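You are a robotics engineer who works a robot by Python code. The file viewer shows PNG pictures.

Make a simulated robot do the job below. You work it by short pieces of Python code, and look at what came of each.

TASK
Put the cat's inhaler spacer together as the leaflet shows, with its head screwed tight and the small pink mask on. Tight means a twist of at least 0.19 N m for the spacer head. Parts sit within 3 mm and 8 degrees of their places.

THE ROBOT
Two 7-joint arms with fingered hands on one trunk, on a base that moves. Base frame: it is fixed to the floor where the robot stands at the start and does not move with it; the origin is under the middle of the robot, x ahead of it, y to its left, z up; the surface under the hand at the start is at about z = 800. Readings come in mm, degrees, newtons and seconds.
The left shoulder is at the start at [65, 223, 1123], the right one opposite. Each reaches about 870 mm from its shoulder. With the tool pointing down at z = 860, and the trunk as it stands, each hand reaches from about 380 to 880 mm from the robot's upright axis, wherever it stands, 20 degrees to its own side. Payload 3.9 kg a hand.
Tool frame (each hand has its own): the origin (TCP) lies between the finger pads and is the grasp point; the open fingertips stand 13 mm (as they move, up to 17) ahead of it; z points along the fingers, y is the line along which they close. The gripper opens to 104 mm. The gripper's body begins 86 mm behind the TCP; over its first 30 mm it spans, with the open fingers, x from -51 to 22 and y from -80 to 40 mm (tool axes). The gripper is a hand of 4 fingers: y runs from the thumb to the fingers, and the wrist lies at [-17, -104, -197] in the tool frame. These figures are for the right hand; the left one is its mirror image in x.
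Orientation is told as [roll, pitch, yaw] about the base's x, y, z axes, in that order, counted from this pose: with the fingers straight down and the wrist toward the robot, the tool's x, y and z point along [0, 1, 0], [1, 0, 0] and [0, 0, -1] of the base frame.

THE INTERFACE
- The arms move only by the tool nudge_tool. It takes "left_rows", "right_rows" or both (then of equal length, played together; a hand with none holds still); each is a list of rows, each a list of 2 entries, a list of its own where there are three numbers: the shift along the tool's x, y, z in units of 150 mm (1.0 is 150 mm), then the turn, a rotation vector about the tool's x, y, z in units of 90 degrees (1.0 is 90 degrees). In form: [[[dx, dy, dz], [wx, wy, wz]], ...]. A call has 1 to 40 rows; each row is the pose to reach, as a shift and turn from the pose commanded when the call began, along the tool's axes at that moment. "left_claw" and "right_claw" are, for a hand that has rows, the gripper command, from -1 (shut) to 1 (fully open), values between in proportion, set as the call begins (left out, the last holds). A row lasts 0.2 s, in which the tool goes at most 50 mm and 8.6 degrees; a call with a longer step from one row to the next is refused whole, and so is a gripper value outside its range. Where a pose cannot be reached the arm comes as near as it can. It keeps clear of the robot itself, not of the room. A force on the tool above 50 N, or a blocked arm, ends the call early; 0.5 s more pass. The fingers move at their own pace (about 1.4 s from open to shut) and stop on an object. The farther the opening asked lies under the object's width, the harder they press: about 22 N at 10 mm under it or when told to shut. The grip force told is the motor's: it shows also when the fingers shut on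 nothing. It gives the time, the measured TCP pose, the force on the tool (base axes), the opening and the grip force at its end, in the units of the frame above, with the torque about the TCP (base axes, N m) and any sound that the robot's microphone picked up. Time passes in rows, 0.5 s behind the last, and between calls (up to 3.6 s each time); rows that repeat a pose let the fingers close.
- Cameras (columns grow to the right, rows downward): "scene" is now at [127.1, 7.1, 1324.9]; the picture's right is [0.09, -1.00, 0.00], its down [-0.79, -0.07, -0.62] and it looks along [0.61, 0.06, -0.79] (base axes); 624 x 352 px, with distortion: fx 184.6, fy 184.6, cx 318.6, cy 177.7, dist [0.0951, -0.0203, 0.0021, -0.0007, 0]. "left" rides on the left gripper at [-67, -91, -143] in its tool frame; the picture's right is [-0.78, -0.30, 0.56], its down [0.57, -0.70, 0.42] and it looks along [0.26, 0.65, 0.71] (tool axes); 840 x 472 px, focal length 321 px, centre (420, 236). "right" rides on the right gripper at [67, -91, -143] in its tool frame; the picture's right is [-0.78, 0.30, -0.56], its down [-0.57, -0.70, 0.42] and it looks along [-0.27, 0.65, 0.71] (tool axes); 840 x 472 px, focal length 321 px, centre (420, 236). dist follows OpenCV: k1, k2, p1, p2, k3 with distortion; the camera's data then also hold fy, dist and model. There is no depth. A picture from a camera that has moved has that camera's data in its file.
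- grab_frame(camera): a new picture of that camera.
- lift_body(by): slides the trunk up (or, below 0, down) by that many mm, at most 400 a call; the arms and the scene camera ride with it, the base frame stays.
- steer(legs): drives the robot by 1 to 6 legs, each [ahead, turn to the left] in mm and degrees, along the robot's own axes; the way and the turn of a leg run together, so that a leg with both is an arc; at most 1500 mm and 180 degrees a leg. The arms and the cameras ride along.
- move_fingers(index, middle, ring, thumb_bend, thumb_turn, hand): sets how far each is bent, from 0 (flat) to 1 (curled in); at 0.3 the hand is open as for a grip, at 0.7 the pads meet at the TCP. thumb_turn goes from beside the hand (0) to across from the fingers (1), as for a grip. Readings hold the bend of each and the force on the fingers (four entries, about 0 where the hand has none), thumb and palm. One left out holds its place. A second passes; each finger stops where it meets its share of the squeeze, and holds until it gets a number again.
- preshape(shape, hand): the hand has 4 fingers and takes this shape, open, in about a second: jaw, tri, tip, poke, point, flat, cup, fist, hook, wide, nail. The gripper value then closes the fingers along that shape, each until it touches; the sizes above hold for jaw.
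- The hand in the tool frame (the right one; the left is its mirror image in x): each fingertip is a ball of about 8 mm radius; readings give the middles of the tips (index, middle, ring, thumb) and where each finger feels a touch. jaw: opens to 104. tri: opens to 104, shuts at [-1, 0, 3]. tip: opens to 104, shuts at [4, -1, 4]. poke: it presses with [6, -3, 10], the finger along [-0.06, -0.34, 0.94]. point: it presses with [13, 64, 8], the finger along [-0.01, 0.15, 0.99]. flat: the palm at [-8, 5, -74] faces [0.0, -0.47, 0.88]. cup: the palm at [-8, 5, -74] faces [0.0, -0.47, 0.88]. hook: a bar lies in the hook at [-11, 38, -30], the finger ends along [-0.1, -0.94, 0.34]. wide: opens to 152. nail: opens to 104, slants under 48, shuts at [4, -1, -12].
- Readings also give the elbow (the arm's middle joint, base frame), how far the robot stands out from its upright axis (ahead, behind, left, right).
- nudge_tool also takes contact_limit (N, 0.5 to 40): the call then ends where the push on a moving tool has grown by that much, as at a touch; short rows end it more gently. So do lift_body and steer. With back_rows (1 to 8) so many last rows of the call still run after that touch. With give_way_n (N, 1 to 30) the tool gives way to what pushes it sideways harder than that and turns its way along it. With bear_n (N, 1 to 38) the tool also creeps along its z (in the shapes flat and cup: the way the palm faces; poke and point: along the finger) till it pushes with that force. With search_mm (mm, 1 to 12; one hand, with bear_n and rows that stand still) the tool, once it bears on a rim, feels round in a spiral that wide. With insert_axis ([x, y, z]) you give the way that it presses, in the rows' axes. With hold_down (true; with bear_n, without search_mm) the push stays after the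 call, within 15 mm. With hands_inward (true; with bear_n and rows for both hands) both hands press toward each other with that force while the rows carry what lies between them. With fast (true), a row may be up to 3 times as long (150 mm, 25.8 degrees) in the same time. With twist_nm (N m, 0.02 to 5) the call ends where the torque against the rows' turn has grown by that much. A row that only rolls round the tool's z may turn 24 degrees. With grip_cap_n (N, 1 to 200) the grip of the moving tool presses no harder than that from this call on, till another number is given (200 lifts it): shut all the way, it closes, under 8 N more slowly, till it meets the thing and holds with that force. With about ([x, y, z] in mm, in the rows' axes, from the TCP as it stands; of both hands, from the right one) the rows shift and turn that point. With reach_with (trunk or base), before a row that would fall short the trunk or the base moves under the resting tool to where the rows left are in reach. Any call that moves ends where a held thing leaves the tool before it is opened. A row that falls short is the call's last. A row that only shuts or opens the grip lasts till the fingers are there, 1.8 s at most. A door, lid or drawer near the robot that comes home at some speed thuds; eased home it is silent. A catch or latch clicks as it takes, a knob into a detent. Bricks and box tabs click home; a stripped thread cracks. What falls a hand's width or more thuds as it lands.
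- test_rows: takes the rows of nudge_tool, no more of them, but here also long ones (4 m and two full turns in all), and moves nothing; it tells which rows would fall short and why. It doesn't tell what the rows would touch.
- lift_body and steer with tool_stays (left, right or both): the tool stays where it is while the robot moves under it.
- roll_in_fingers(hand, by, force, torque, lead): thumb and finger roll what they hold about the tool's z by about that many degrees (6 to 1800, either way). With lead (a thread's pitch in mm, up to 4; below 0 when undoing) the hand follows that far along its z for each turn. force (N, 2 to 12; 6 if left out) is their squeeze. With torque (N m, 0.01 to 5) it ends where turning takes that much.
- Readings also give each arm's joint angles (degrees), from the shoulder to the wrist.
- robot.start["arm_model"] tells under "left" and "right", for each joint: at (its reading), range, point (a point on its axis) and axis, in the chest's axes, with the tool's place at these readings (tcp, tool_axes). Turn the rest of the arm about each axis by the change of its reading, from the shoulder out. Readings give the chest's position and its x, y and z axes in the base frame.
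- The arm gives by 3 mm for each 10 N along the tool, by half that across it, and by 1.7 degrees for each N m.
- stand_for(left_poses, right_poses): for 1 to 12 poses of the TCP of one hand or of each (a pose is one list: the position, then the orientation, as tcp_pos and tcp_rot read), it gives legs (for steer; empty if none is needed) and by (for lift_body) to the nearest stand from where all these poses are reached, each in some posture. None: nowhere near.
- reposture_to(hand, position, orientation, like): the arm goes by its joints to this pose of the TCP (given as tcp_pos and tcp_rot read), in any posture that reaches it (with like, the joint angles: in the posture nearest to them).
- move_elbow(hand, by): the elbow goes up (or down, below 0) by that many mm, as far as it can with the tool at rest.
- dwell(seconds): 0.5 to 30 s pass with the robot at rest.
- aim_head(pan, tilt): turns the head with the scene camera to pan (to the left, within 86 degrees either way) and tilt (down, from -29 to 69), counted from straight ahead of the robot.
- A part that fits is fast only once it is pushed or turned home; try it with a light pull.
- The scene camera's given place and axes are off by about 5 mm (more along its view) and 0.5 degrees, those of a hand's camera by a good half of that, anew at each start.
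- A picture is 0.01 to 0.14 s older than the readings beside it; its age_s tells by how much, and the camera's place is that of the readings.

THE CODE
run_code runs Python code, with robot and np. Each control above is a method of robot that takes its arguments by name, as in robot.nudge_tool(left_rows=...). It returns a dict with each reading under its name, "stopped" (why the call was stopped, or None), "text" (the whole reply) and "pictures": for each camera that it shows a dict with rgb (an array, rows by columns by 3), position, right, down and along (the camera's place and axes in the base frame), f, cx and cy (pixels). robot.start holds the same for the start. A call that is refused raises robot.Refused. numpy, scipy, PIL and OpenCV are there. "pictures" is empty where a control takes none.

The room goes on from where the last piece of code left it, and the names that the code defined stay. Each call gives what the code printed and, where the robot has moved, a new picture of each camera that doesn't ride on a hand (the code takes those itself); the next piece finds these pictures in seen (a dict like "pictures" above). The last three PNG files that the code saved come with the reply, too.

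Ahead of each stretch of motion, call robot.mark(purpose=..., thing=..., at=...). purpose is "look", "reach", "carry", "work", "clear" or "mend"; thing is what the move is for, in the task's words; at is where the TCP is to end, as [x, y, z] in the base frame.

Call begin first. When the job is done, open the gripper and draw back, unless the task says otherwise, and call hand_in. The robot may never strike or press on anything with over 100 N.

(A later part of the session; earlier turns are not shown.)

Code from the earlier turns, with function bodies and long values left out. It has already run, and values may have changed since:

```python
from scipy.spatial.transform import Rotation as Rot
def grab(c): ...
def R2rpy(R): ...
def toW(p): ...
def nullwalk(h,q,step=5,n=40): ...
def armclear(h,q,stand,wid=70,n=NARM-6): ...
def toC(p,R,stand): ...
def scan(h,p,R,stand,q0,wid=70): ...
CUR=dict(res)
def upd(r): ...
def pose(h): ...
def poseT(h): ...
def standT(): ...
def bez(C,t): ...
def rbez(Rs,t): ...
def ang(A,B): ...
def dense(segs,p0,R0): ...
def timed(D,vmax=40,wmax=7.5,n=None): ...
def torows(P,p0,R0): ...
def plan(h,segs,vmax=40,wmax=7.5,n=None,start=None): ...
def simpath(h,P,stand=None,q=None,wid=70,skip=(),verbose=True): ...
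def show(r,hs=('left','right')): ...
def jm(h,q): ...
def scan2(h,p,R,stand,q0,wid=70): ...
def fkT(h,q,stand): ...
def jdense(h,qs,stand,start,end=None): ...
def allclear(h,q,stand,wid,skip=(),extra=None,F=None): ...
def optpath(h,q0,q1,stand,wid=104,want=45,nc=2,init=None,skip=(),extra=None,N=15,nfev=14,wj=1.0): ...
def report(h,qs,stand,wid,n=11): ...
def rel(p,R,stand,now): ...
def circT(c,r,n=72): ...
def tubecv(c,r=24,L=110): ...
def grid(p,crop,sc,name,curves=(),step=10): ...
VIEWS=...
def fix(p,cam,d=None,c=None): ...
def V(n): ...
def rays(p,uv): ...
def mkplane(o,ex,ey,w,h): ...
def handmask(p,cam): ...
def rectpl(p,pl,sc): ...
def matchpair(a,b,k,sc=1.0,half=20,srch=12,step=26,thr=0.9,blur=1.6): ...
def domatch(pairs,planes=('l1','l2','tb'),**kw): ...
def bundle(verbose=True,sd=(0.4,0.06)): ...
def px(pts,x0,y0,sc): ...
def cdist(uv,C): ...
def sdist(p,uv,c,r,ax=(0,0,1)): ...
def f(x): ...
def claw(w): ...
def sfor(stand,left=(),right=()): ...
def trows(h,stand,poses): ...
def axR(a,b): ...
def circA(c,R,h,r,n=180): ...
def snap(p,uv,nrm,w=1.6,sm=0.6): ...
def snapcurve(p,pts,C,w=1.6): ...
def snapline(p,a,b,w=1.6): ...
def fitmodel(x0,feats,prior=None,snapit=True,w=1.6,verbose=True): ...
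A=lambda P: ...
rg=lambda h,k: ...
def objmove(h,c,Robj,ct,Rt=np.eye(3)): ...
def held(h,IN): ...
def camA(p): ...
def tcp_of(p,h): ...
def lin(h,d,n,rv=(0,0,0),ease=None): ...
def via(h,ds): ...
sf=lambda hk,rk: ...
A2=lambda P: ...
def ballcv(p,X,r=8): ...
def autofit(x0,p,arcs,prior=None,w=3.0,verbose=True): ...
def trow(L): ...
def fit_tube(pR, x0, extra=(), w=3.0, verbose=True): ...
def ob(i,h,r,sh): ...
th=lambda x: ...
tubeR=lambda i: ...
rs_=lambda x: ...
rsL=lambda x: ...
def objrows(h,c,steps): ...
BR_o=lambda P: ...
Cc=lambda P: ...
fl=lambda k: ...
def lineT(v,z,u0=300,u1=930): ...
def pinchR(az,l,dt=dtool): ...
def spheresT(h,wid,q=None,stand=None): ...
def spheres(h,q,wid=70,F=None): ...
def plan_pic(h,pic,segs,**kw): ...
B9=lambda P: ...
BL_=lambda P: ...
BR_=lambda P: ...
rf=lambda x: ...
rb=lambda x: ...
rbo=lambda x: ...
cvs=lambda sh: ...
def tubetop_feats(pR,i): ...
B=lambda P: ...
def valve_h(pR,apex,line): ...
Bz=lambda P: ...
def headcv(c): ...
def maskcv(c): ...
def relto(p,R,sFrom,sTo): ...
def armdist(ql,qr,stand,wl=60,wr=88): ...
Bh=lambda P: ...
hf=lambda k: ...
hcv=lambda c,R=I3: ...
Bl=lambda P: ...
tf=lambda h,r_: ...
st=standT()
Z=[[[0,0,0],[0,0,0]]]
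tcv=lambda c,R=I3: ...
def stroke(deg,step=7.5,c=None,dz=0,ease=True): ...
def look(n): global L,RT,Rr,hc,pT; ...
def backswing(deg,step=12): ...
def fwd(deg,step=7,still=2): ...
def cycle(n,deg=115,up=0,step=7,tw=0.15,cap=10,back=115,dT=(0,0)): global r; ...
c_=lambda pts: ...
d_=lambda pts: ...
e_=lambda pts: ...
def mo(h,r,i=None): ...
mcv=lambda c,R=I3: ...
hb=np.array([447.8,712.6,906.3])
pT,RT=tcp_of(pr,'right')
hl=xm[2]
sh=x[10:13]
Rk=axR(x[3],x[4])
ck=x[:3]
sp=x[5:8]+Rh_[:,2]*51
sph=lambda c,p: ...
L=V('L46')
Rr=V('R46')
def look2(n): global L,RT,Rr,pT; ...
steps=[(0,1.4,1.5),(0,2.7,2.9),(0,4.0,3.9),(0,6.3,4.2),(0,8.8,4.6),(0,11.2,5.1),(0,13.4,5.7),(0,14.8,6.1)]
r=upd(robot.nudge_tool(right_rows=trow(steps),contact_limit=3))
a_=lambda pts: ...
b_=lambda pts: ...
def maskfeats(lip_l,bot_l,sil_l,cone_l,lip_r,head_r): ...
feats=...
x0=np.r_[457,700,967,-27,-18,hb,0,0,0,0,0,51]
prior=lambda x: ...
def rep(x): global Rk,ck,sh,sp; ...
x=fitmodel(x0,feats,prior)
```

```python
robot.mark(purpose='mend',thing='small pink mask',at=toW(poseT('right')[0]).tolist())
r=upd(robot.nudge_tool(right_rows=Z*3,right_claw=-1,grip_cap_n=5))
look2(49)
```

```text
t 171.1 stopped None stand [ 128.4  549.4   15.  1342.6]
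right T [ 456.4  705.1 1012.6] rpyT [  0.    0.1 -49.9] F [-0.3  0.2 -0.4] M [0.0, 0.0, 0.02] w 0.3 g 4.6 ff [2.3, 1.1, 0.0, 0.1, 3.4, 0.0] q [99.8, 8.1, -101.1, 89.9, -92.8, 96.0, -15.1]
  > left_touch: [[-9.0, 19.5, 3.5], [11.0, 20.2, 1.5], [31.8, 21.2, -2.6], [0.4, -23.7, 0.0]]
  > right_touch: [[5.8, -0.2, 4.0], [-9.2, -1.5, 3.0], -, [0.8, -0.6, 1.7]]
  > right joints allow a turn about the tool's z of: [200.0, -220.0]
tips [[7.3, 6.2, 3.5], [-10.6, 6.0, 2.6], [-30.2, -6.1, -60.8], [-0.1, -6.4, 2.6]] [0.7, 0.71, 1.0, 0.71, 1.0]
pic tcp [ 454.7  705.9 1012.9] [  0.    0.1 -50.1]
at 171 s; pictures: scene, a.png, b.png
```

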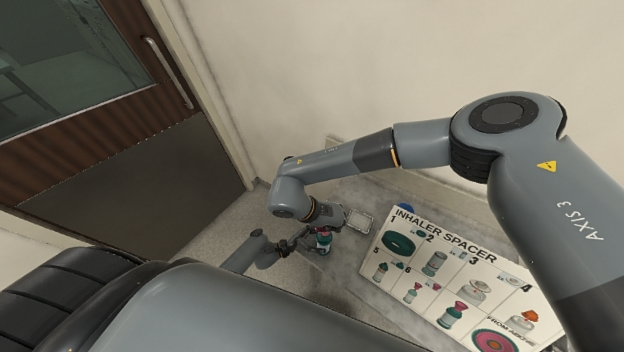

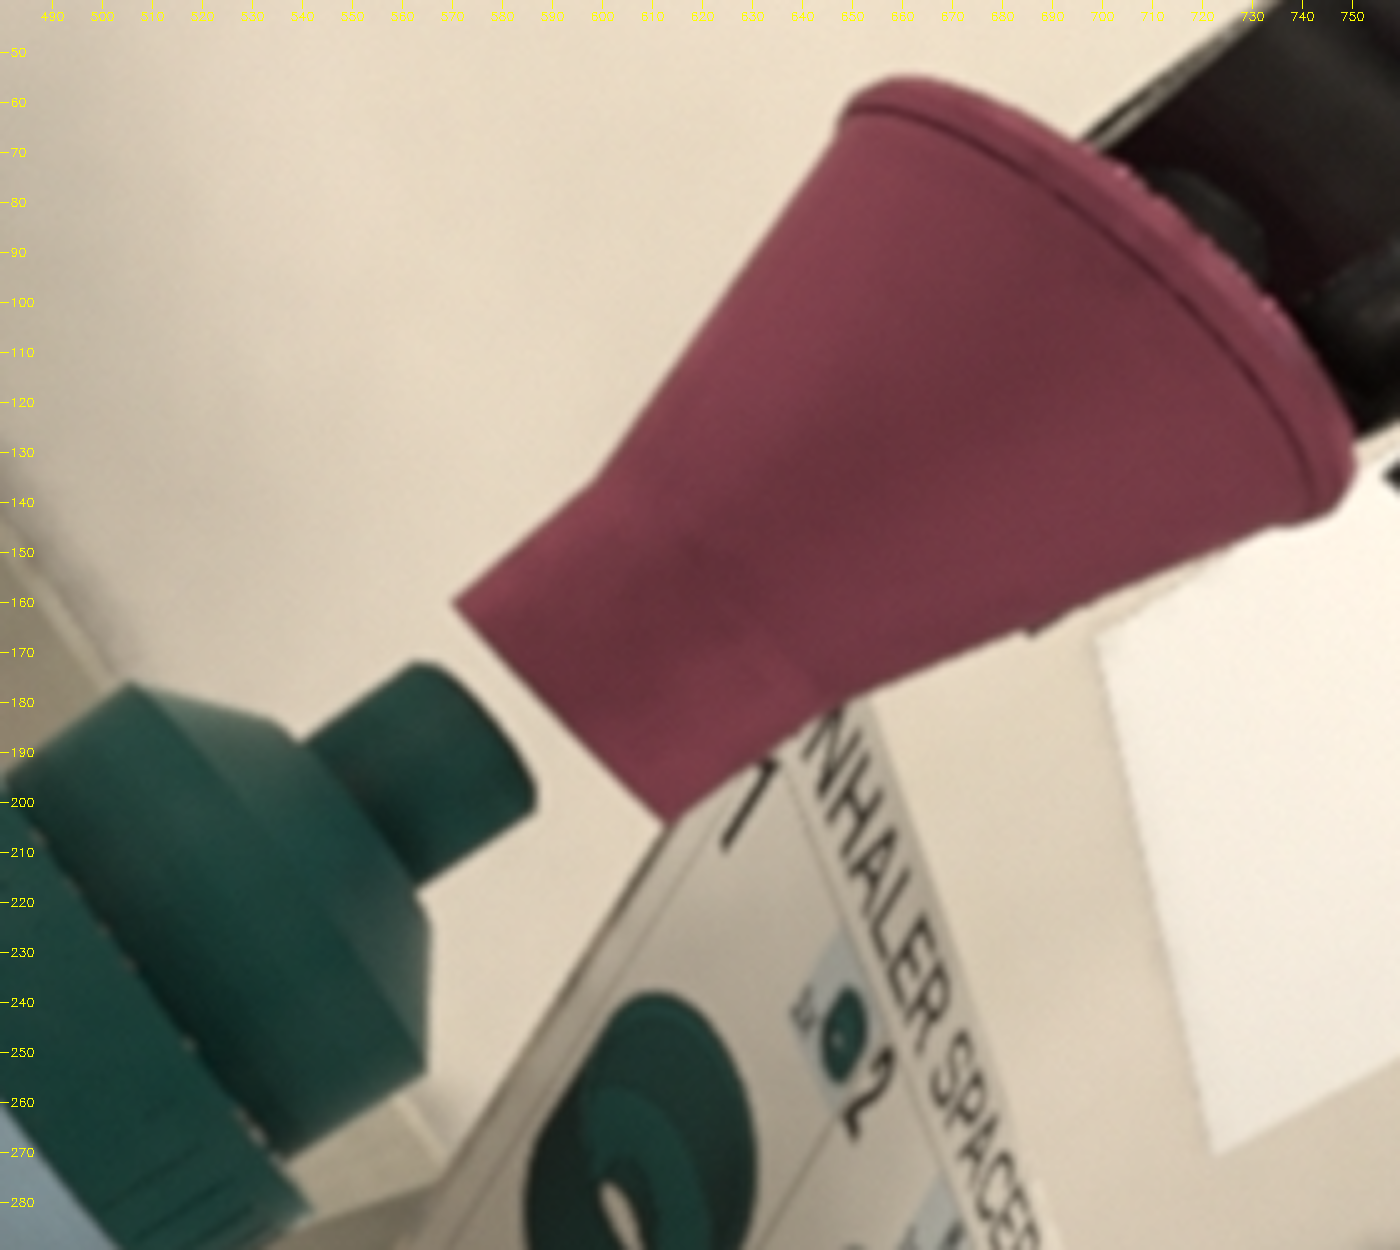

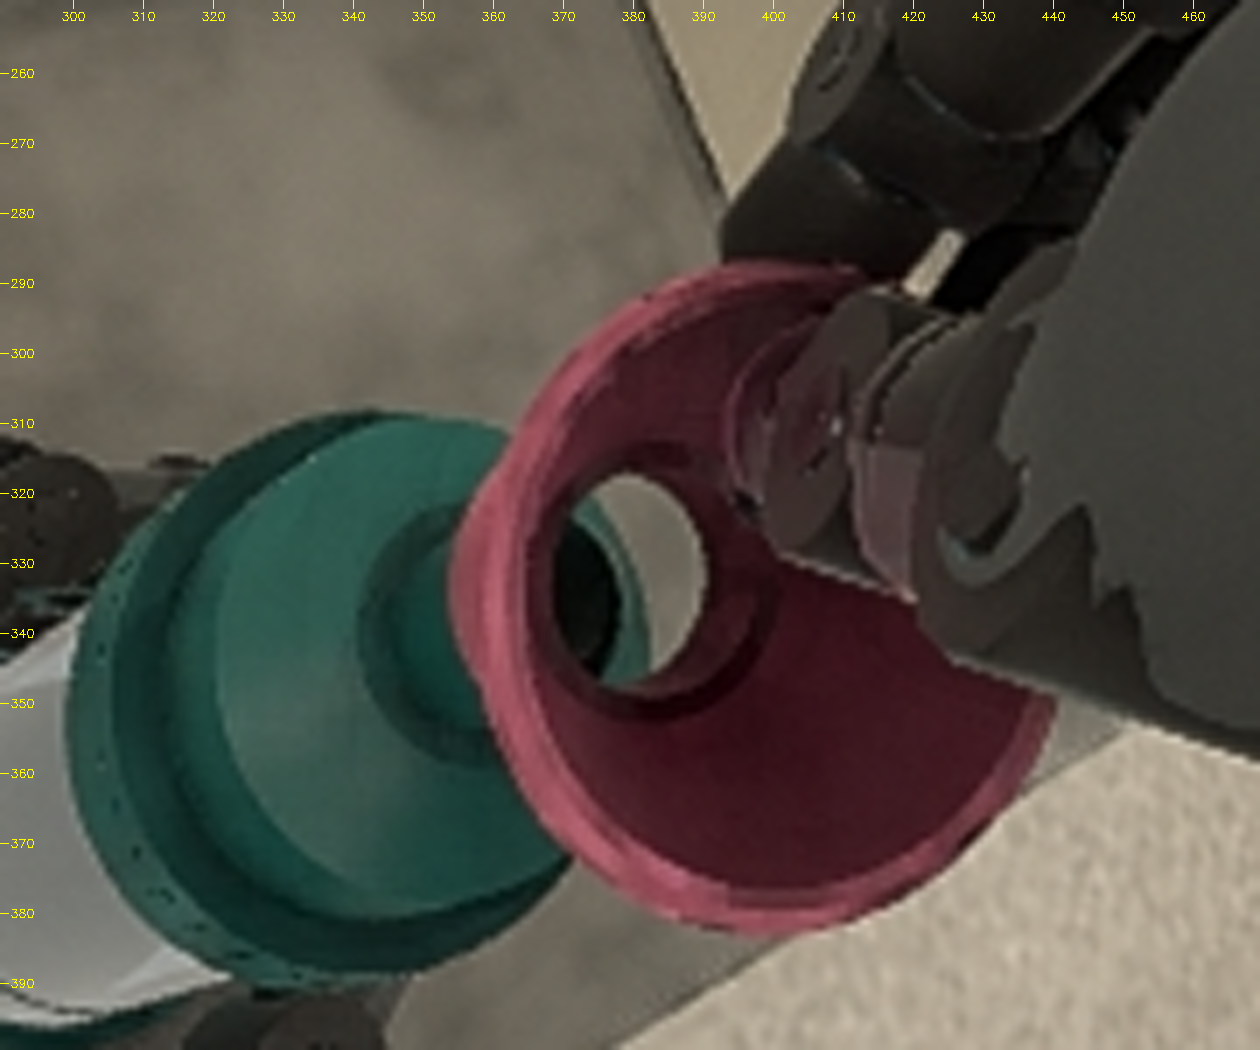

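```python
feats=[(L,'c',a_([(1300,345),(1335,400),(1356,460),(1345,500),(1315,522)]),ob(0,hl,23.4,1),0.6),
(L,'c',a_([(838,122),(855,92),(900,75),(950,82)]),ob(0,hl,23.4,1),0.6),
(L,'c',a_([(870,113),(920,117),(1000,150),(1100,220),(1200,315),(1270,400),(1305,470)]),ob(0,lambda x:x[14],lambda x:x[15],1),1),
(L,'c',a_([(458,612),(500,658),(560,720),(620,780),(660,820)]),ob(0,0,14.05,1),1),
(L,'s',a_([(462,592),(585,487)]),ob(0,7,14.05,1),1),(L,'s',a_([(680,817),(765,757)]),ob(0,7,14.05,1),1),
(Rr,'c',b_([(860,268),(800,259),(730,263),(650,292),(580,350),(520,430)]),ob(0,hl,23.4,0),1),
(Rr,'c',b_([(485,700),(520,790),(590,872),(680,925),(780,936),(880,910),(970,850),(1030,775),(1055,710)]),ob(0,hl,23.4,0),1),
(Rr,'c',b_([(490,475),(460,525),(448,580),(455,640),(475,678)]),ob(0,0,14.05,0),0.7),
(L,'s',a_([(312,738),(400,672)]),ob(5,45,8.7,1),1),(L,'s',a_([(422,885),(525,820)]),ob(5,45,8.7,1),1),
(L,'s',a_([(15,768),(120,690)]),ob(5,22,23.0,1),1),(L,'s',a_([(295,1155),(415,1083)]),ob(5,22,23.0,1),1),
(L,'c',a_([(435,665),(475,697),(510,742),(535,785)]),ob(5,lambda x:x[13],8.3,1),0.7),
(Rr,'c',b_([(130,540),(88,605),(66,700),(75,800),(115,890),(195,960),(290,992),(370,988)]),ob(5,0,28.05,0),1),
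(Rr,'c',b_([(420,414),(360,409),(290,425),(200,478),(140,560),(110,670),(122,790),(175,890),(265,958),(380,975),(480,940)]),ob(5,15.3,28.05,0),1),
(Rr,'c',b_([(440,508),(395,530),(365,575),(357,640),(380,710),(430,757),(480,768)]),ob(5,lambda x:x[16],lambda x:x[17],0),0.8),
(Rr,'c',b_([(590,500),(620,535),(642,585),(650,640)]),ob(5,lambda x:x[13],8.7,0),0.8),
]
x0=np.r_[449,713,970,-15,-8,hb,0,0,0,0,0,51.5,44,22,38.3,12.2]
prior=lambda x:np.r_[(x[7]-906.3)/1.0,x[8:10]/0.7,x[10:13]/2.5,(x[13]-51.5)/1,(x[14]-44)/1.5,(x[15]-22)/1,(x[16]-38.3)/0.7,(x[17]-12.2)/0.5]
x=fitmodel(x0,feats,prior);x49=x.copy();rep(x)
```

```text
x [446.13, 711.98, 967.74, -13.41, -7.29, 446.35, 714.94, 907.49, 1.26, 1.67, -2.03, 3.82, 0.7, 53.87, 44.56, 21.63, 37.13, 12.09] +- [0.16, 0.17, 0.28, 0.17, 0.22, 0.11, 0.19, 0.57, 0.24, 0.24, 0.14, 0.18, 0.28, 0.47, 0.12, 0.23, 0.64, 0.17]
  res [(11, -0.59, 0.57), (14, -0.24, 0.74), (30, 0.0, 0.26), (33, 0.07, 0.1), (13, -0.29, 0.04), (9, -0.37, 0.36), (20, 0.07, 0.47), (35, -0.03, 0.48), (19, 0.33, 0.21), (9, 0.27, 0.03), (10, 0.12, 0.03), (11, -0.11, 0.05), (12, -0.32, 0.05), (29, 0.1, 0.06), (34, -0.03, 0.32), (56, 0.05, 0.32), (42, 0.03, 0.58), (18, 0.3, 0.74)]
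mask bottom [446.1 712.  967.7] axis -0.126 0.231 0.965 tilt 15.3 spigot top [447.9 713.8 961.3] diff [ 1.8  1.8 -6.4]
in tool: bottom [ -2.7 -10.1  45.2] lip [ -0.3 -22.    1. ] axis 0.053 -0.259 -0.964 spigot [ -0.2 -10.3  51.6]
low edge [439.3 723.7 964. ] in tool [ -0.4 -23.5  48.9]
index mask frame r,h 27.8 36.5
middle mask frame r,h 28.4 36.5
thumb mask frame r,h 14.7 40.3
at 171 s; pictures: a.png, b.png
```

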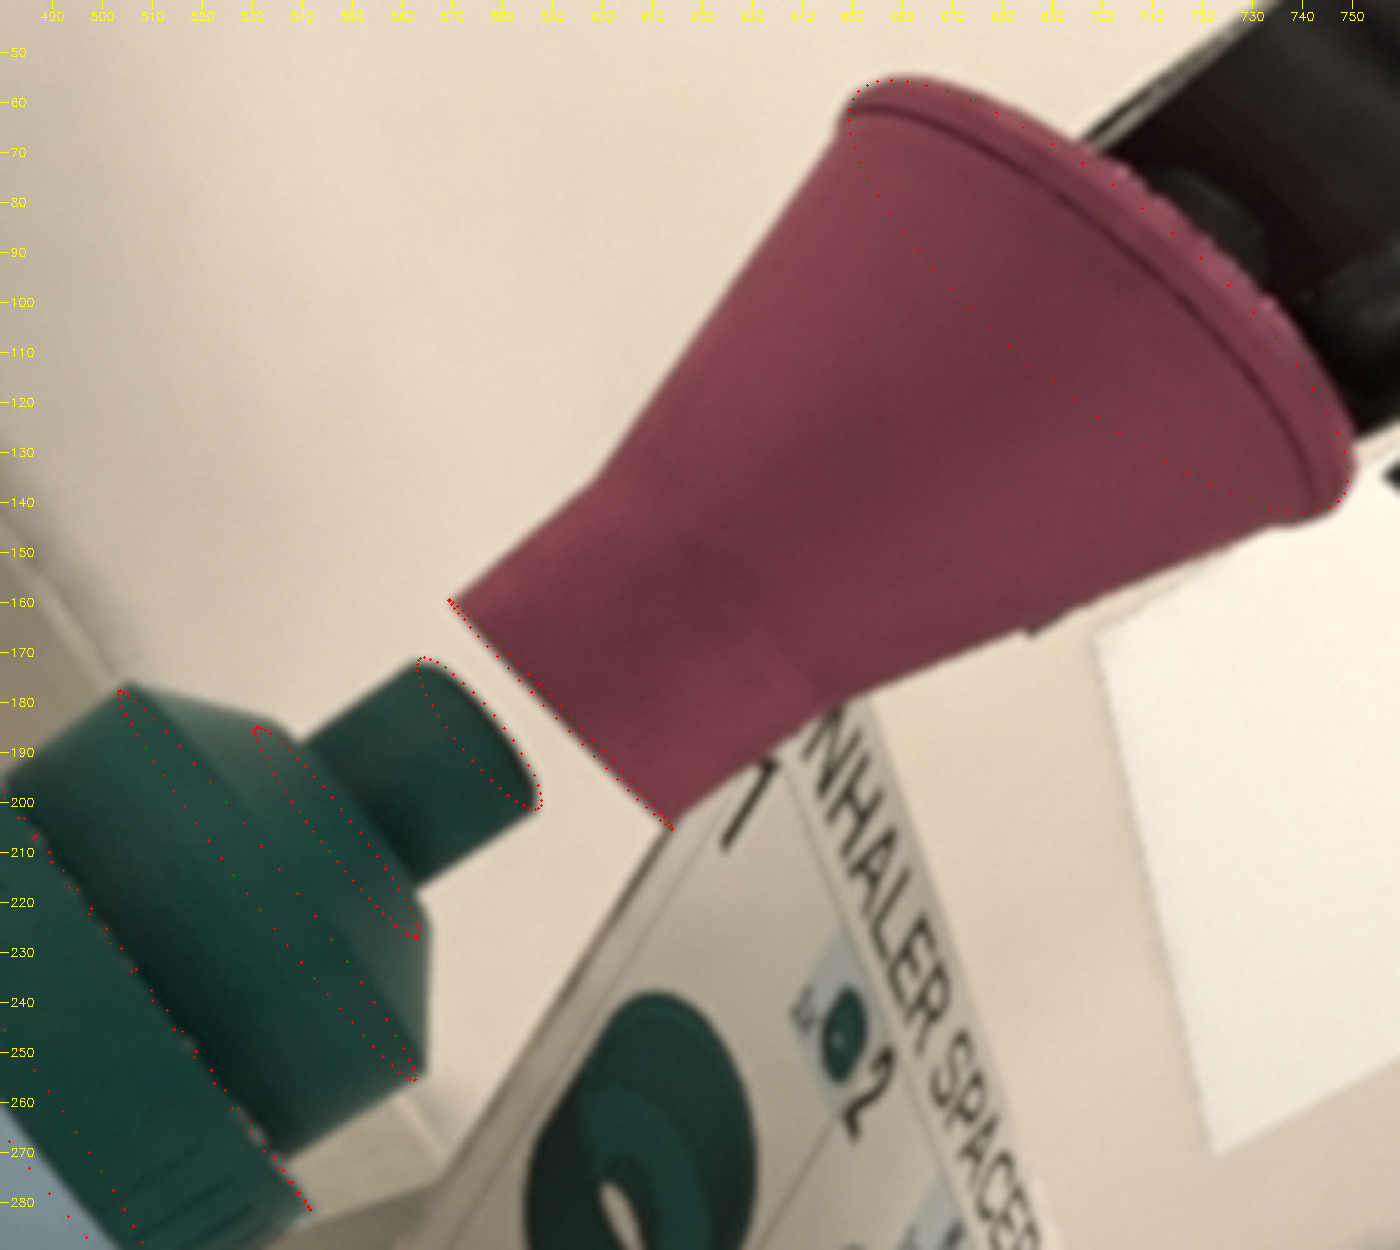

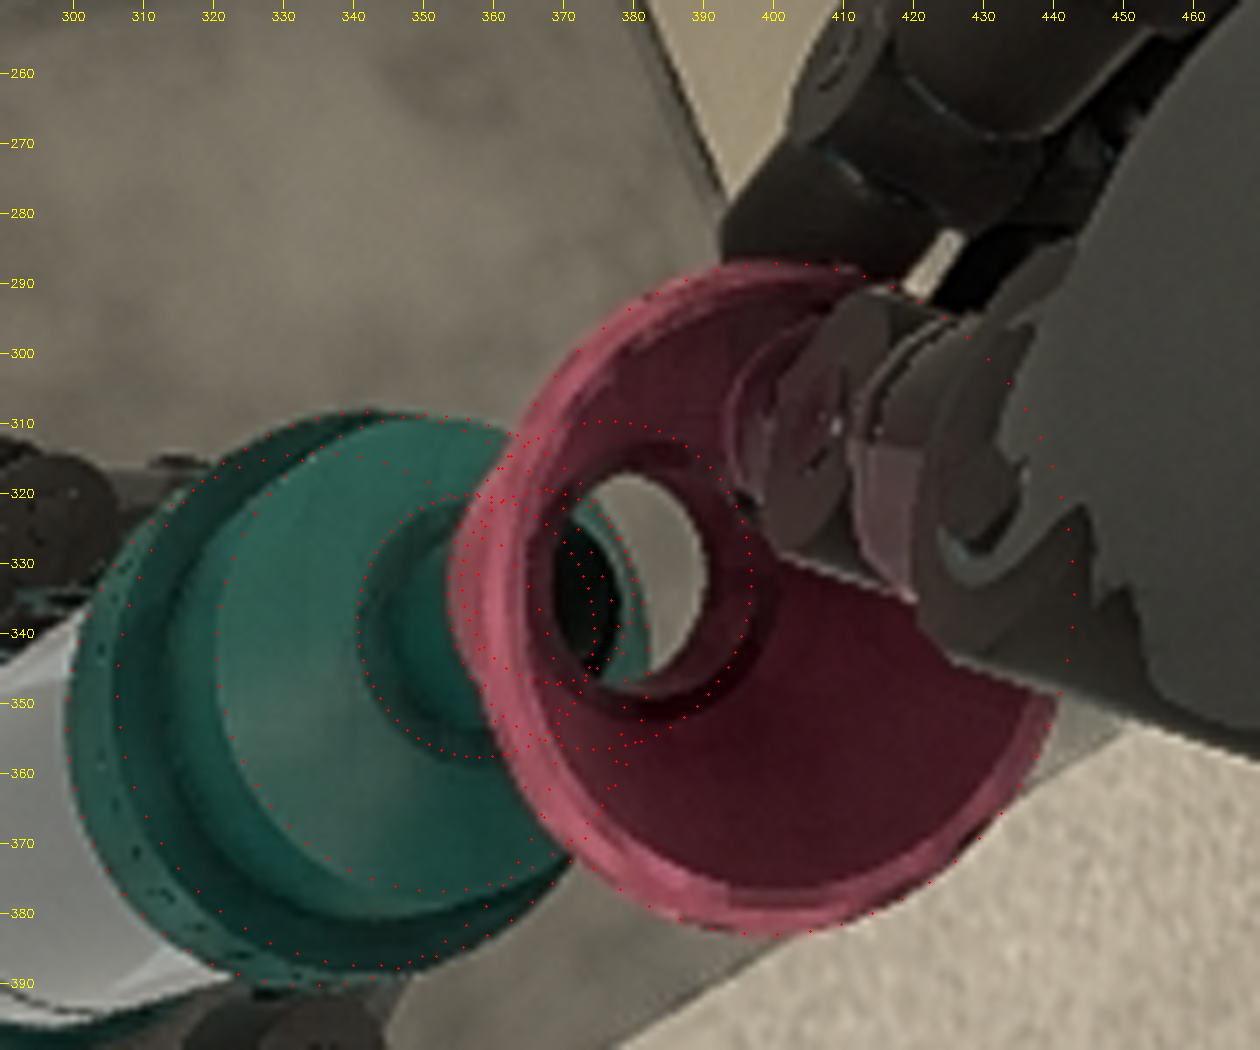

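```python
Rtg=axR(0.5,0.9)
# smallest rotation that takes the mask's axis to the head's
w_=np.cross(Rk[:,2],Rtg[:,2]);rv=w_/np.linalg.norm(w_)*np.degrees(np.arcsin(np.linalg.norm(w_)));print(rv)
d=np.r_[(sp-ck)[:2],-1.5]
fs=[0.1,0.3,0.52,0.74,0.9,1.0]
P=[(ck+d*f+Rot.from_rotvec(np.radians(rv*f)).as_matrix()@(pT-ck),Rot.from_rotvec(np.radians(rv*f)).as_matrix()@RT) for f in fs]
rows=torows(P,pT,RT)
Q=simpath('right',P,wid=10,skip=('tube',));print([round(armdist(np.array(CUR['left_joint angles']),q,st,48,10)) for q in Q])
tt=robot.test_rows(right_rows=rows)['text'];print(tt)
assert tt.startswith('every row')
robot.mark(purpose='mend',thing='small pink mask',at=toW(P[-1][0]).tolist())
r=upd(robot.nudge_tool(right_rows=rows))
look2(50)
```

```text
[13.9  8.2 -0.1]
0 [ 456.  705. 1013.] [  99    9 -101   91  -93   95  -15]  [('self', 115), ('leaf1', 135)]
1 [ 457.  703. 1012.] [  99   12 -100   94  -94   92  -15]  [('self', 117), ('leaf1', 130)]
2 [ 459.  701. 1010.] [  98   16 -100   96  -95   89  -15]  [('self', 121), ('leaf1', 125)]
3 [ 461.  699. 1009.] [  97   19 -100   99  -96   86  -15]  [('leaf1', 120), ('self', 126)]
4 [ 462.  698. 1008.] [  96   21 -100  101  -97   84  -15]  [('leaf1', 116), ('self', 129)]
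5 [ 463.  697. 1007.] [  96   23 -100  102  -97   82  -15]  [('leaf1', 114), ('self', 132)]
[117, 115, 114, 112, 110, 109]
every row is in reach
right fingertips at the last pose, as now bent (base frame): [[657.0, 527.0, 1002.0], [641.0, 520.0, 1002.0], [623.0, 506.0, 1066.0], [646.0, 535.0, 1007.0]]
t 172.8 stopped None stand [ 128.5  549.4   15.  1342.6]
right T [ 464.6  697.6 1007.7] rpyT [  2.7  16.4 -49.5] F [0.2 0.5 0.3] M [0.01, -0.01, 0.01] w 0.3 g 4.9 ff [2.3, 1.1, 0.1, 0.0, 3.5, 0.0] q [95.6, 22.8, -99.5, 101.5, -97.1, 82.0, -16.0]
  > left_touch: [[-8.7, 20.1, 3.3], [11.0, 20.5, 2.5], [32.1, 19.8, -2.5], [0.4, -24.1, 0.7]]
  > right_touch: [[6.2, -0.1, 3.8], [-9.7, -0.9, 3.3], -, [0.8, -0.4, 2.1]]
  > right joints allow a turn about the tool's z of: [360.0, -250.0]
tips [[7.3, 6.2, 3.5], [-10.6, 6.0, 2.6], [-29.7, -5.9, -61.7], [-0.1, -6.4, 2.6]] [0.7, 0.71, 1.0, 0.71, 1.0]
pic tcp [ 464.5  698.3 1006.6] [  2.7  16.3 -49.5]
at 173 s; pictures: scene, a.png, b.png
```

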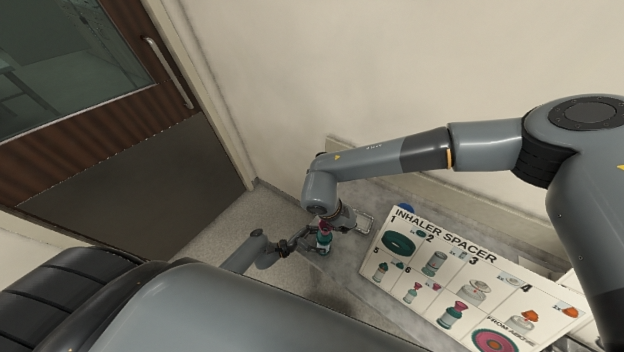

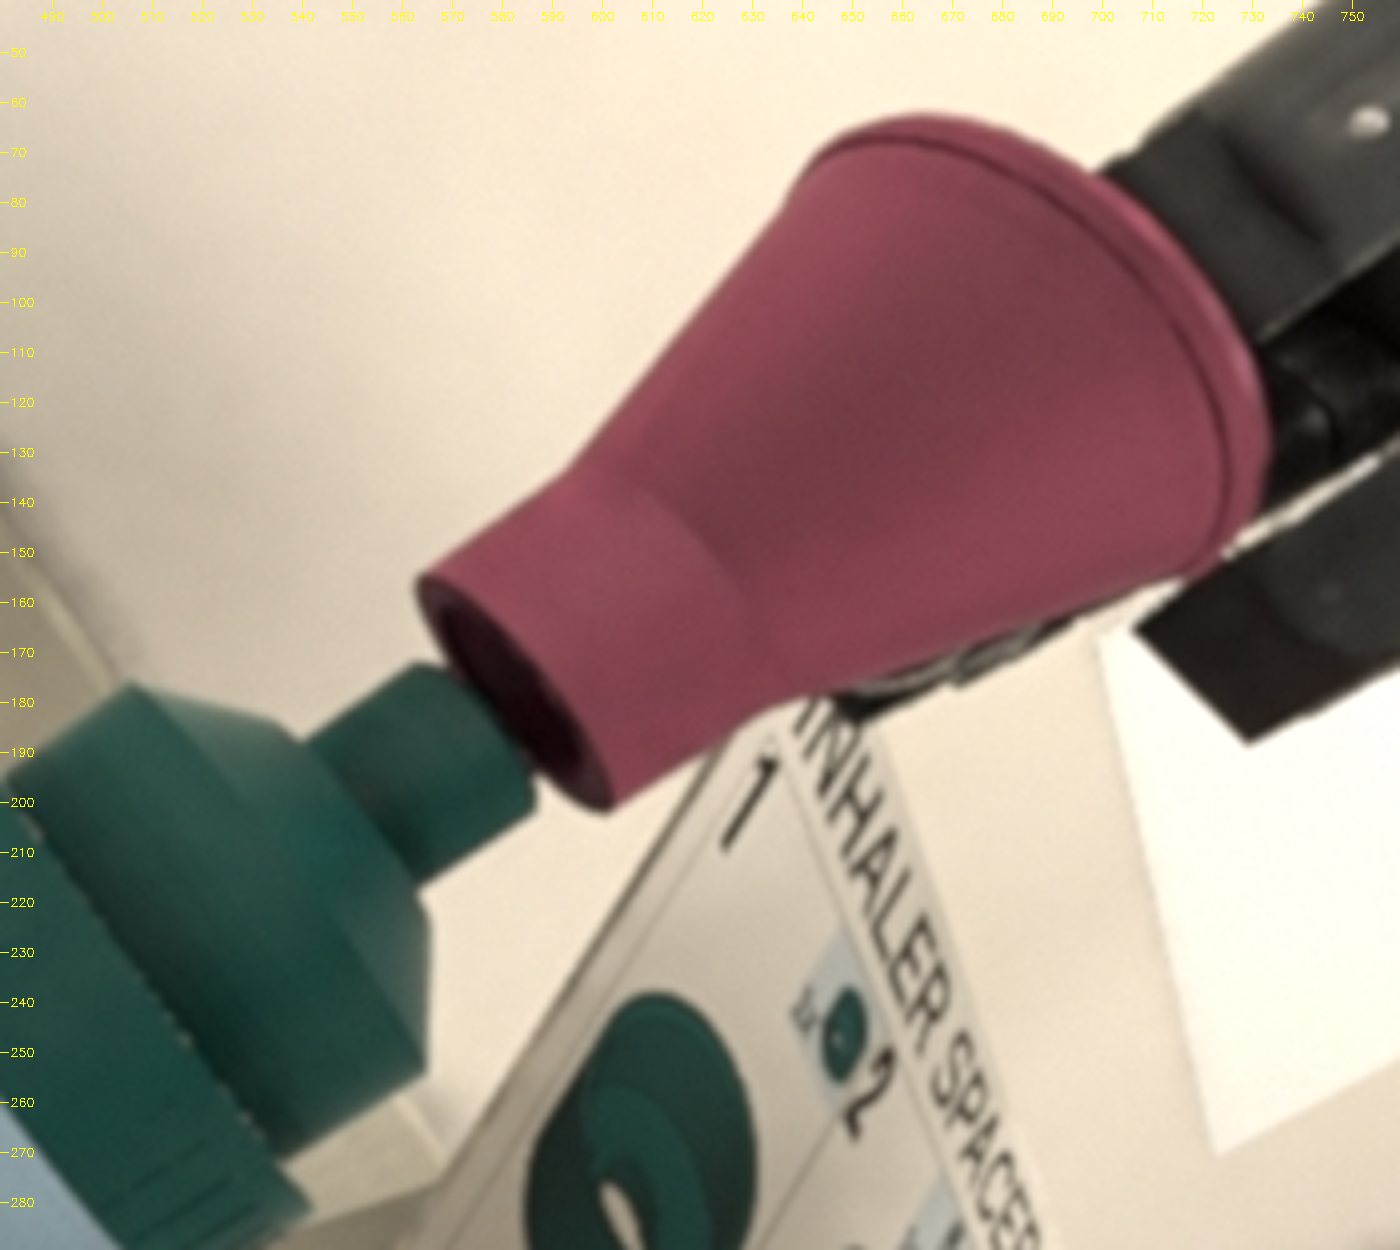

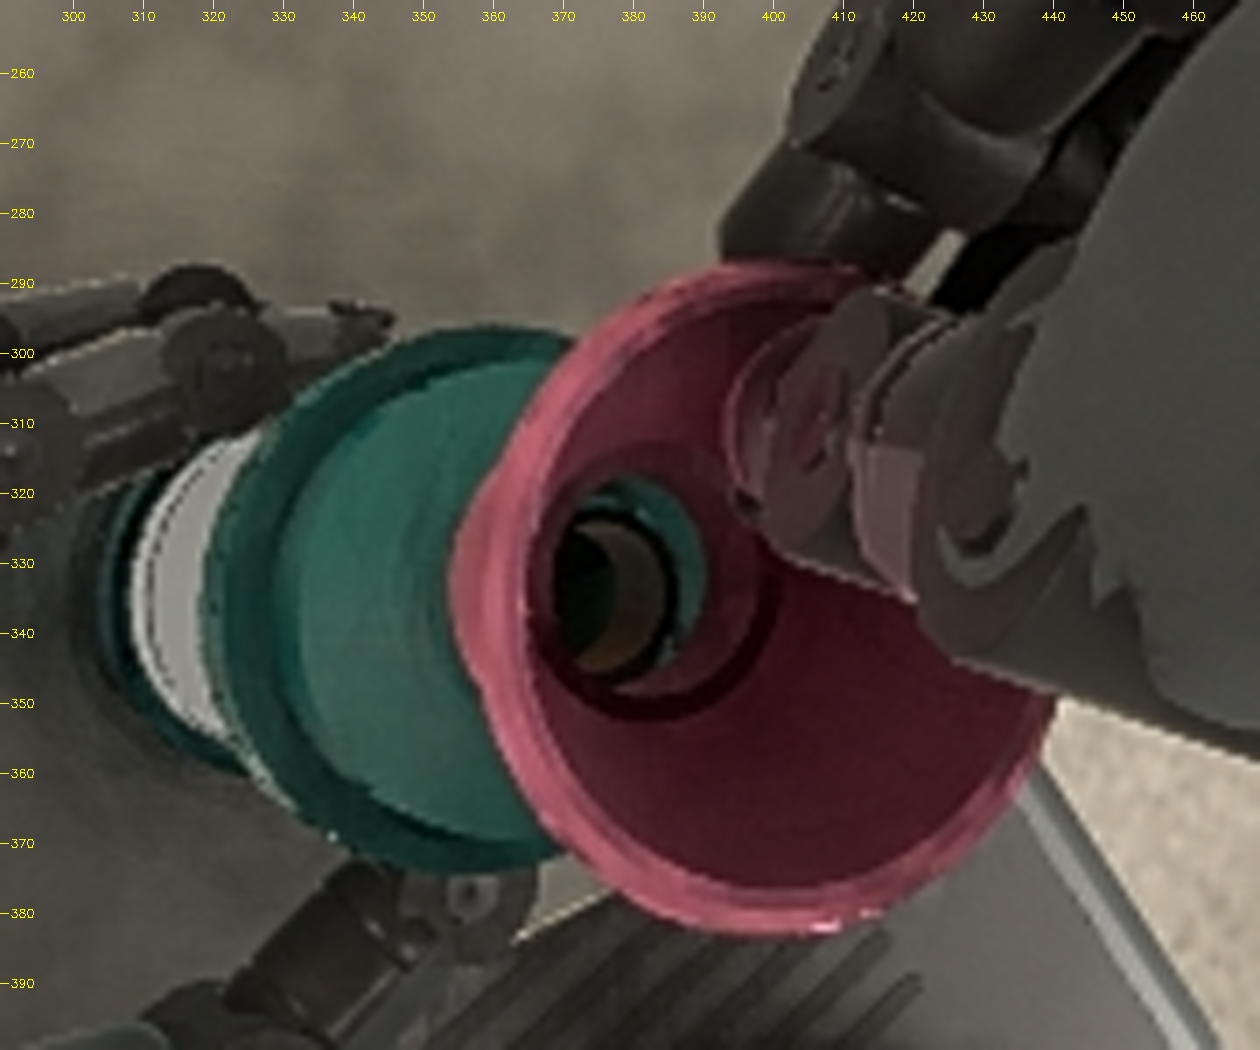

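```python
feats=[(L,'c',a_([(830,142),(880,118),(930,112),(1000,125),(1070,160)]),ob(0,lambda x:x[18],lambda x:x[19],1),0.6),
(L,'c',a_([(1255,345),(1271,420),(1268,480),(1245,535)]),ob(0,lambda x:x[18],lambda x:x[19],1),0.6),
(L,'c',a_([(820,155),(880,135),(960,145),(1060,195),(1150,280),(1210,380),(1228,470),(1215,540)]),ob(0,lambda x:x[14],lambda x:x[15],1),1),
(L,'c',a_([(420,578),(416,600),(428,635),(445,660)]),ob(0,0,14.05,1),1),(L,'c',a_([(545,778),(575,803),(603,814)]),ob(0,0,14.05,1),1),
(L,'c',a_([(440,602),(465,605),(510,640),(555,700),(582,750),(583,775)]),ob(0,0,lambda x:x[20],1),0.7),
(L,'s',a_([(435,566),(555,478)]),ob(0,7,14.05,1),1),(L,'s',a_([(620,806),(700,758)]),ob(0,7,14.05,1),1),
(Rr,'c',b_([(860,268),(800,259),(730,263),(650,292),(580,350),(520,430)]),ob(0,hl,23.4,0),1),
(Rr,'c',b_([(485,700),(520,790),(590,872),(680,925),(780,936),(880,910),(970,850),(1030,775),(1055,710)]),ob(0,hl,23.4,0),1),
(Rr,'c',b_([(490,475),(460,525),(448,580),(455,640),(475,678)]),ob(0,0,14.05,0),0.7),
(L,'s',a_([(312,738),(400,672)]),ob(5,45,8.7,1),1),(L,'s',a_([(422,885),(525,820)]),ob(5,45,8.7,1),1),
(L,'s',a_([(15,768),(120,690)]),ob(5,22,23.0,1),1),(L,'s',a_([(295,1155),(415,1083)]),ob(5,22,23.0,1),1),
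(L,'c',a_([(418,661),(438,666)]),ob(5,lambda x:x[13],8.3,1),0.3),(L,'c',a_([(533,780),(538,800)]),ob(5,lambda x:x[13],8.3,1),0.3),
(Rr,'c',b_([(260,440),(220,510),(200,600),(210,690),(250,770),(300,820)]),ob(5,0,28.05,0),0.7),
(Rr,'c',b_([(565,335),(490,325),(410,338),(330,380),(265,450),(228,540),(225,630),(255,730),(320,815),(410,865),(490,873),(560,860)]),ob(5,15.3,28.05,0),1),
(Rr,'c',b_([(580,512),(620,510),(660,535),(681,585),(675,640),(650,672)]),ob(5,lambda x:x[13],lambda x:x[17],0),1),
]
x0=np.r_[449.5,715,965.5,0.5,0.9,x49[5:8],0,0,0,0,0,53.8,44.5,21.7,38,6.6,46.5,23,10.3]
prior=lambda x:np.r_[(x[7]-906.8)/1.0,x[8:10]/0.7,x[10:13]/2.5,(x[13]-53.5)/1,(x[14]-44.5)/0.5,(x[15]-21.7)/0.5,(x[16]-38.3)/0.7,(x[17]-6.5)/0.4,(x[18]-46.5)/1,(x[19]-23)/0.5,(x[20]-10.3)/1]
x=fitmodel(x0,feats,prior);x50=x.copy();rep(x)
```

```text
x [449.6, 715.06, 965.69, 0.74, 1.18, 447.32, 715.33, 908.65, 0.37, 0.64, -2.32, 5.29, 0.3, 53.8, 44.21, 23.59, 38.3, 7.87, 47.08, 23.18, 11.45] +- [0.17, 0.13, 0.31, 0.17, 0.21, 0.12, 0.11, 0.66, 0.21, 0.19, 0.18, 0.17, 0.32, 0.59, 0.17, 0.16, 0.7, 0.15, 0.2, 0.15, 0.38]
  res [(17, 0.37, 0.47), (11, -0.43, 0.4), (33, -0.03, 0.23), (15, -0.07, 0.14), (12, -0.03, 0.16), (33, 0.09, 0.9), (12, -0.1, 0.04), (8, -0.37, 0.06), (20, -0.03, 0.5), (34, 0.02, 0.51), (21, 0.02, 0.25), (9, 0.24, 0.03), (10, 0.23, 0.02), (11, 0.01, 0.08), (12, -0.03, 0.04), (5, 0.04, 0.36), (20, -0.09, 0.41), (47, -0.03, 0.37), (37, 0.01, 0.2)]
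mask bottom [449.6 715.1 965.7] axis 0.021 -0.013 1.000 tilt 1.4 spigot top [447.9 715.  962.4] diff [-1.7 -0.1 -3.2]
in tool: bottom [ -2.6 -10.1  45.5] lip [ -0.2 -21.9   1.2] axis 0.052 -0.258 -0.965 spigot [ -4.1 -10.2  48.8]
low edge [461.8 708.  965.4] in tool [ 2.2  2.7 42.3]
index mask frame r,h 27.7 36.8
middle mask frame r,h 28.4 36.8
thumb mask frame r,h 14.6 40.6
at 173 s; pictures: a.png, b.png
```

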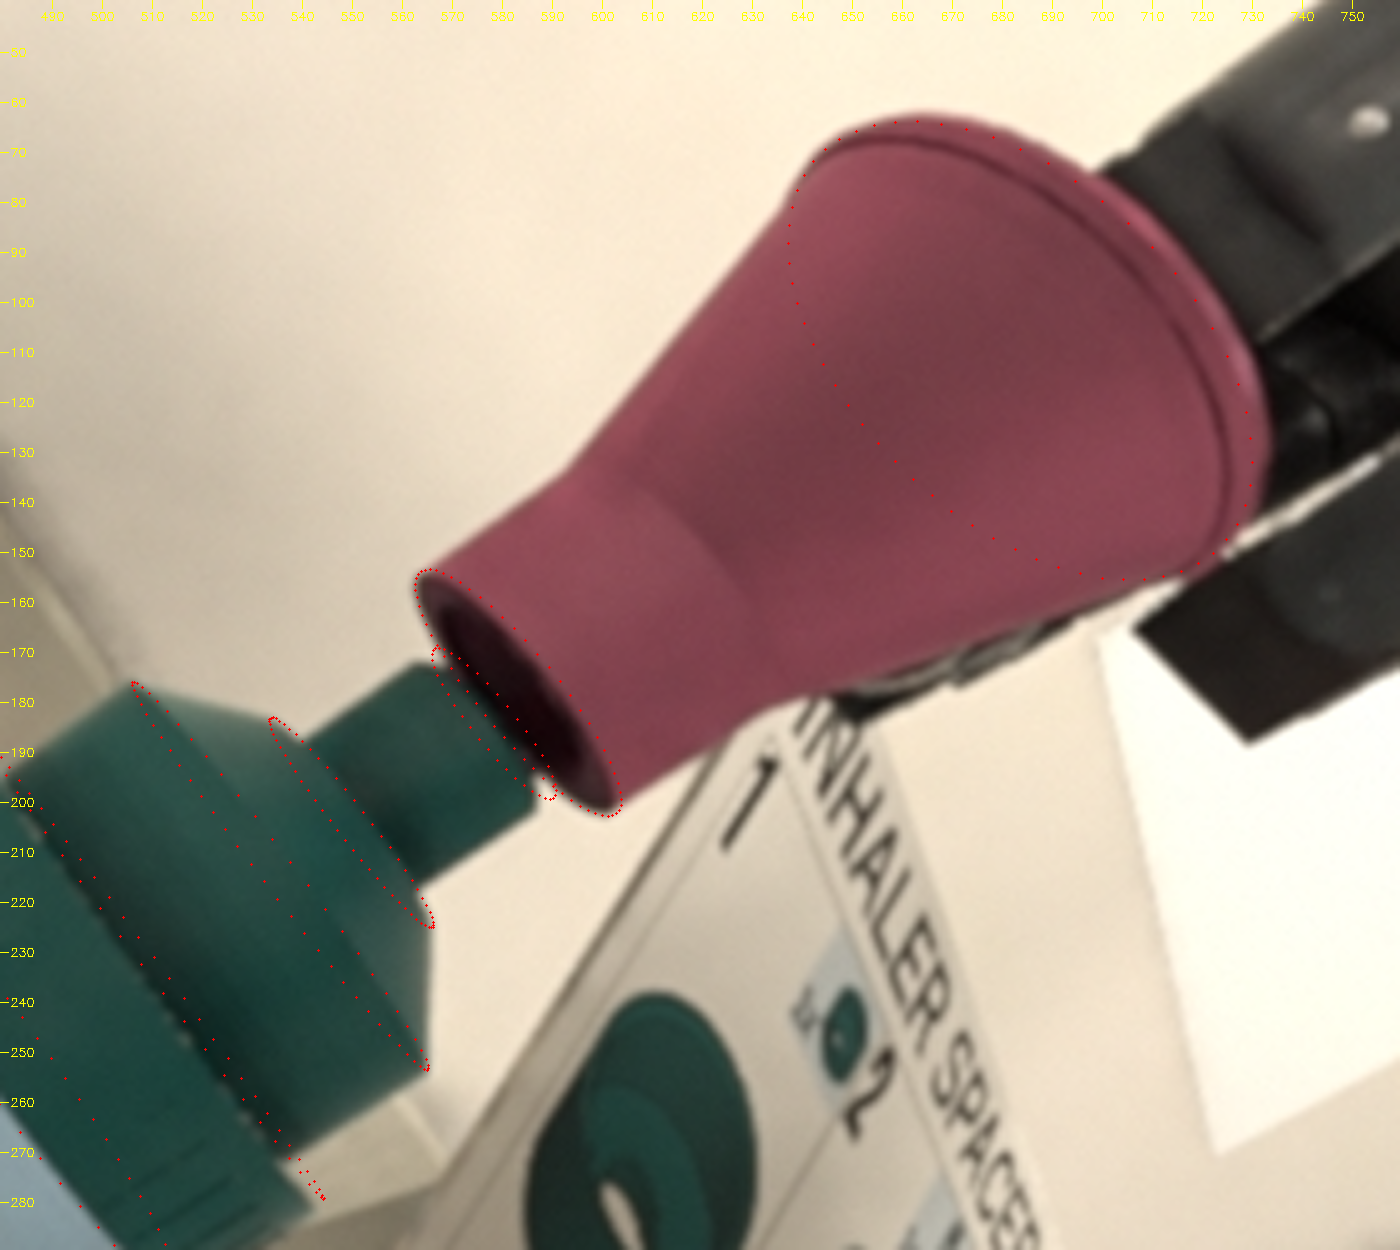

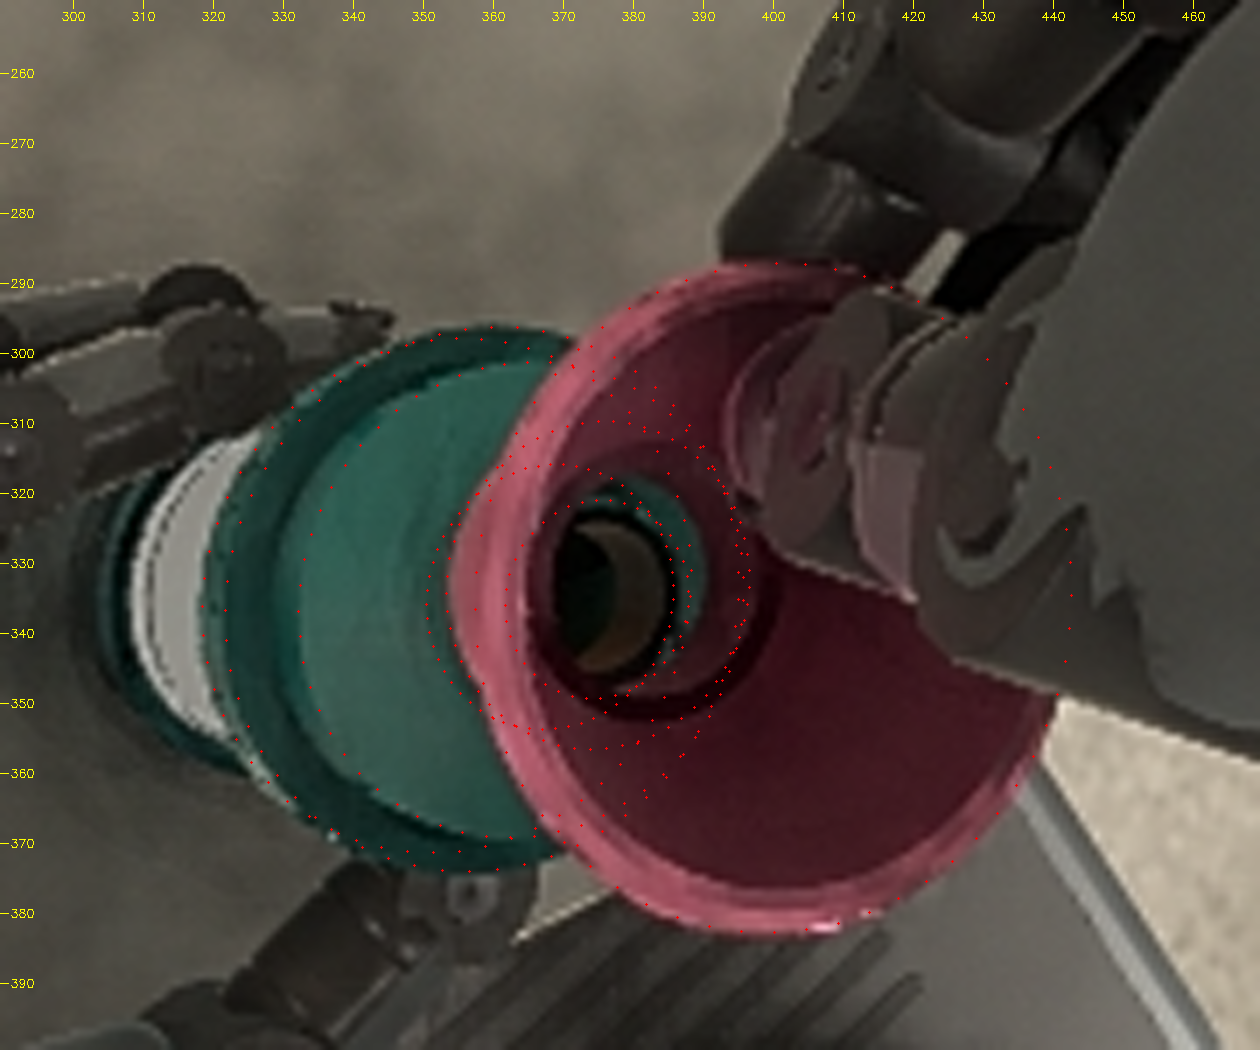

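```python
ds=[(-1.3,-0.2,-0.8),(-1.3,-0.2,-2.2),(-1.3,-0.2,-4),(-1.3,-0.2,-5.8),(-1.3,-0.2,-7.5),(-1.3,-0.2,-9)]
robot.mark(purpose='carry',thing='small pink mask',at=toW(poseT('right')[0]+ds[-1]).tolist())
r=upd(robot.nudge_tool(right_rows=via('right',ds),contact_limit=2))
look2(51)
```

```text
t 174.5 stopped None stand [ 128.2  549.5   15.  1342.6]
right T [463.6 697.8 998.3] rpyT [  2.5  16.2 -49.6] F [-0.1 -1.3  0.5] M [0.03, -0.01, 0.02] w 0.3 g 5.5 ff [2.3, 1.1, 0.1, 0.1, 3.4, 0.0] q [94.9, 22.0, -100.2, 101.0, -97.8, 81.5, -15.6]
  > left_touch: [[-8.9, 20.2, 2.3], [11.0, 20.1, 2.4], [32.0, 20.9, -1.4], [0.3, -23.9, 1.2]]
  > right_touch: [[5.8, -0.2, 4.1], [-10.3, -0.7, 3.1], -, [0.6, -0.8, 1.5]]
  > right joints allow a turn about the tool's z of: [360.0, -100.0]
tips [[7.3, 6.2, 3.5], [-10.6, 6.0, 2.6], [-29.7, -5.9, -61.7], [-0.1, -6.4, 2.6]] [0.7, 0.71, 1.0, 0.71, 1.0]
pic tcp [462.3 696.9 997.4] [  2.6  16.1 -49.6]
at 175 s; pictures: scene, a.png, b.png
```

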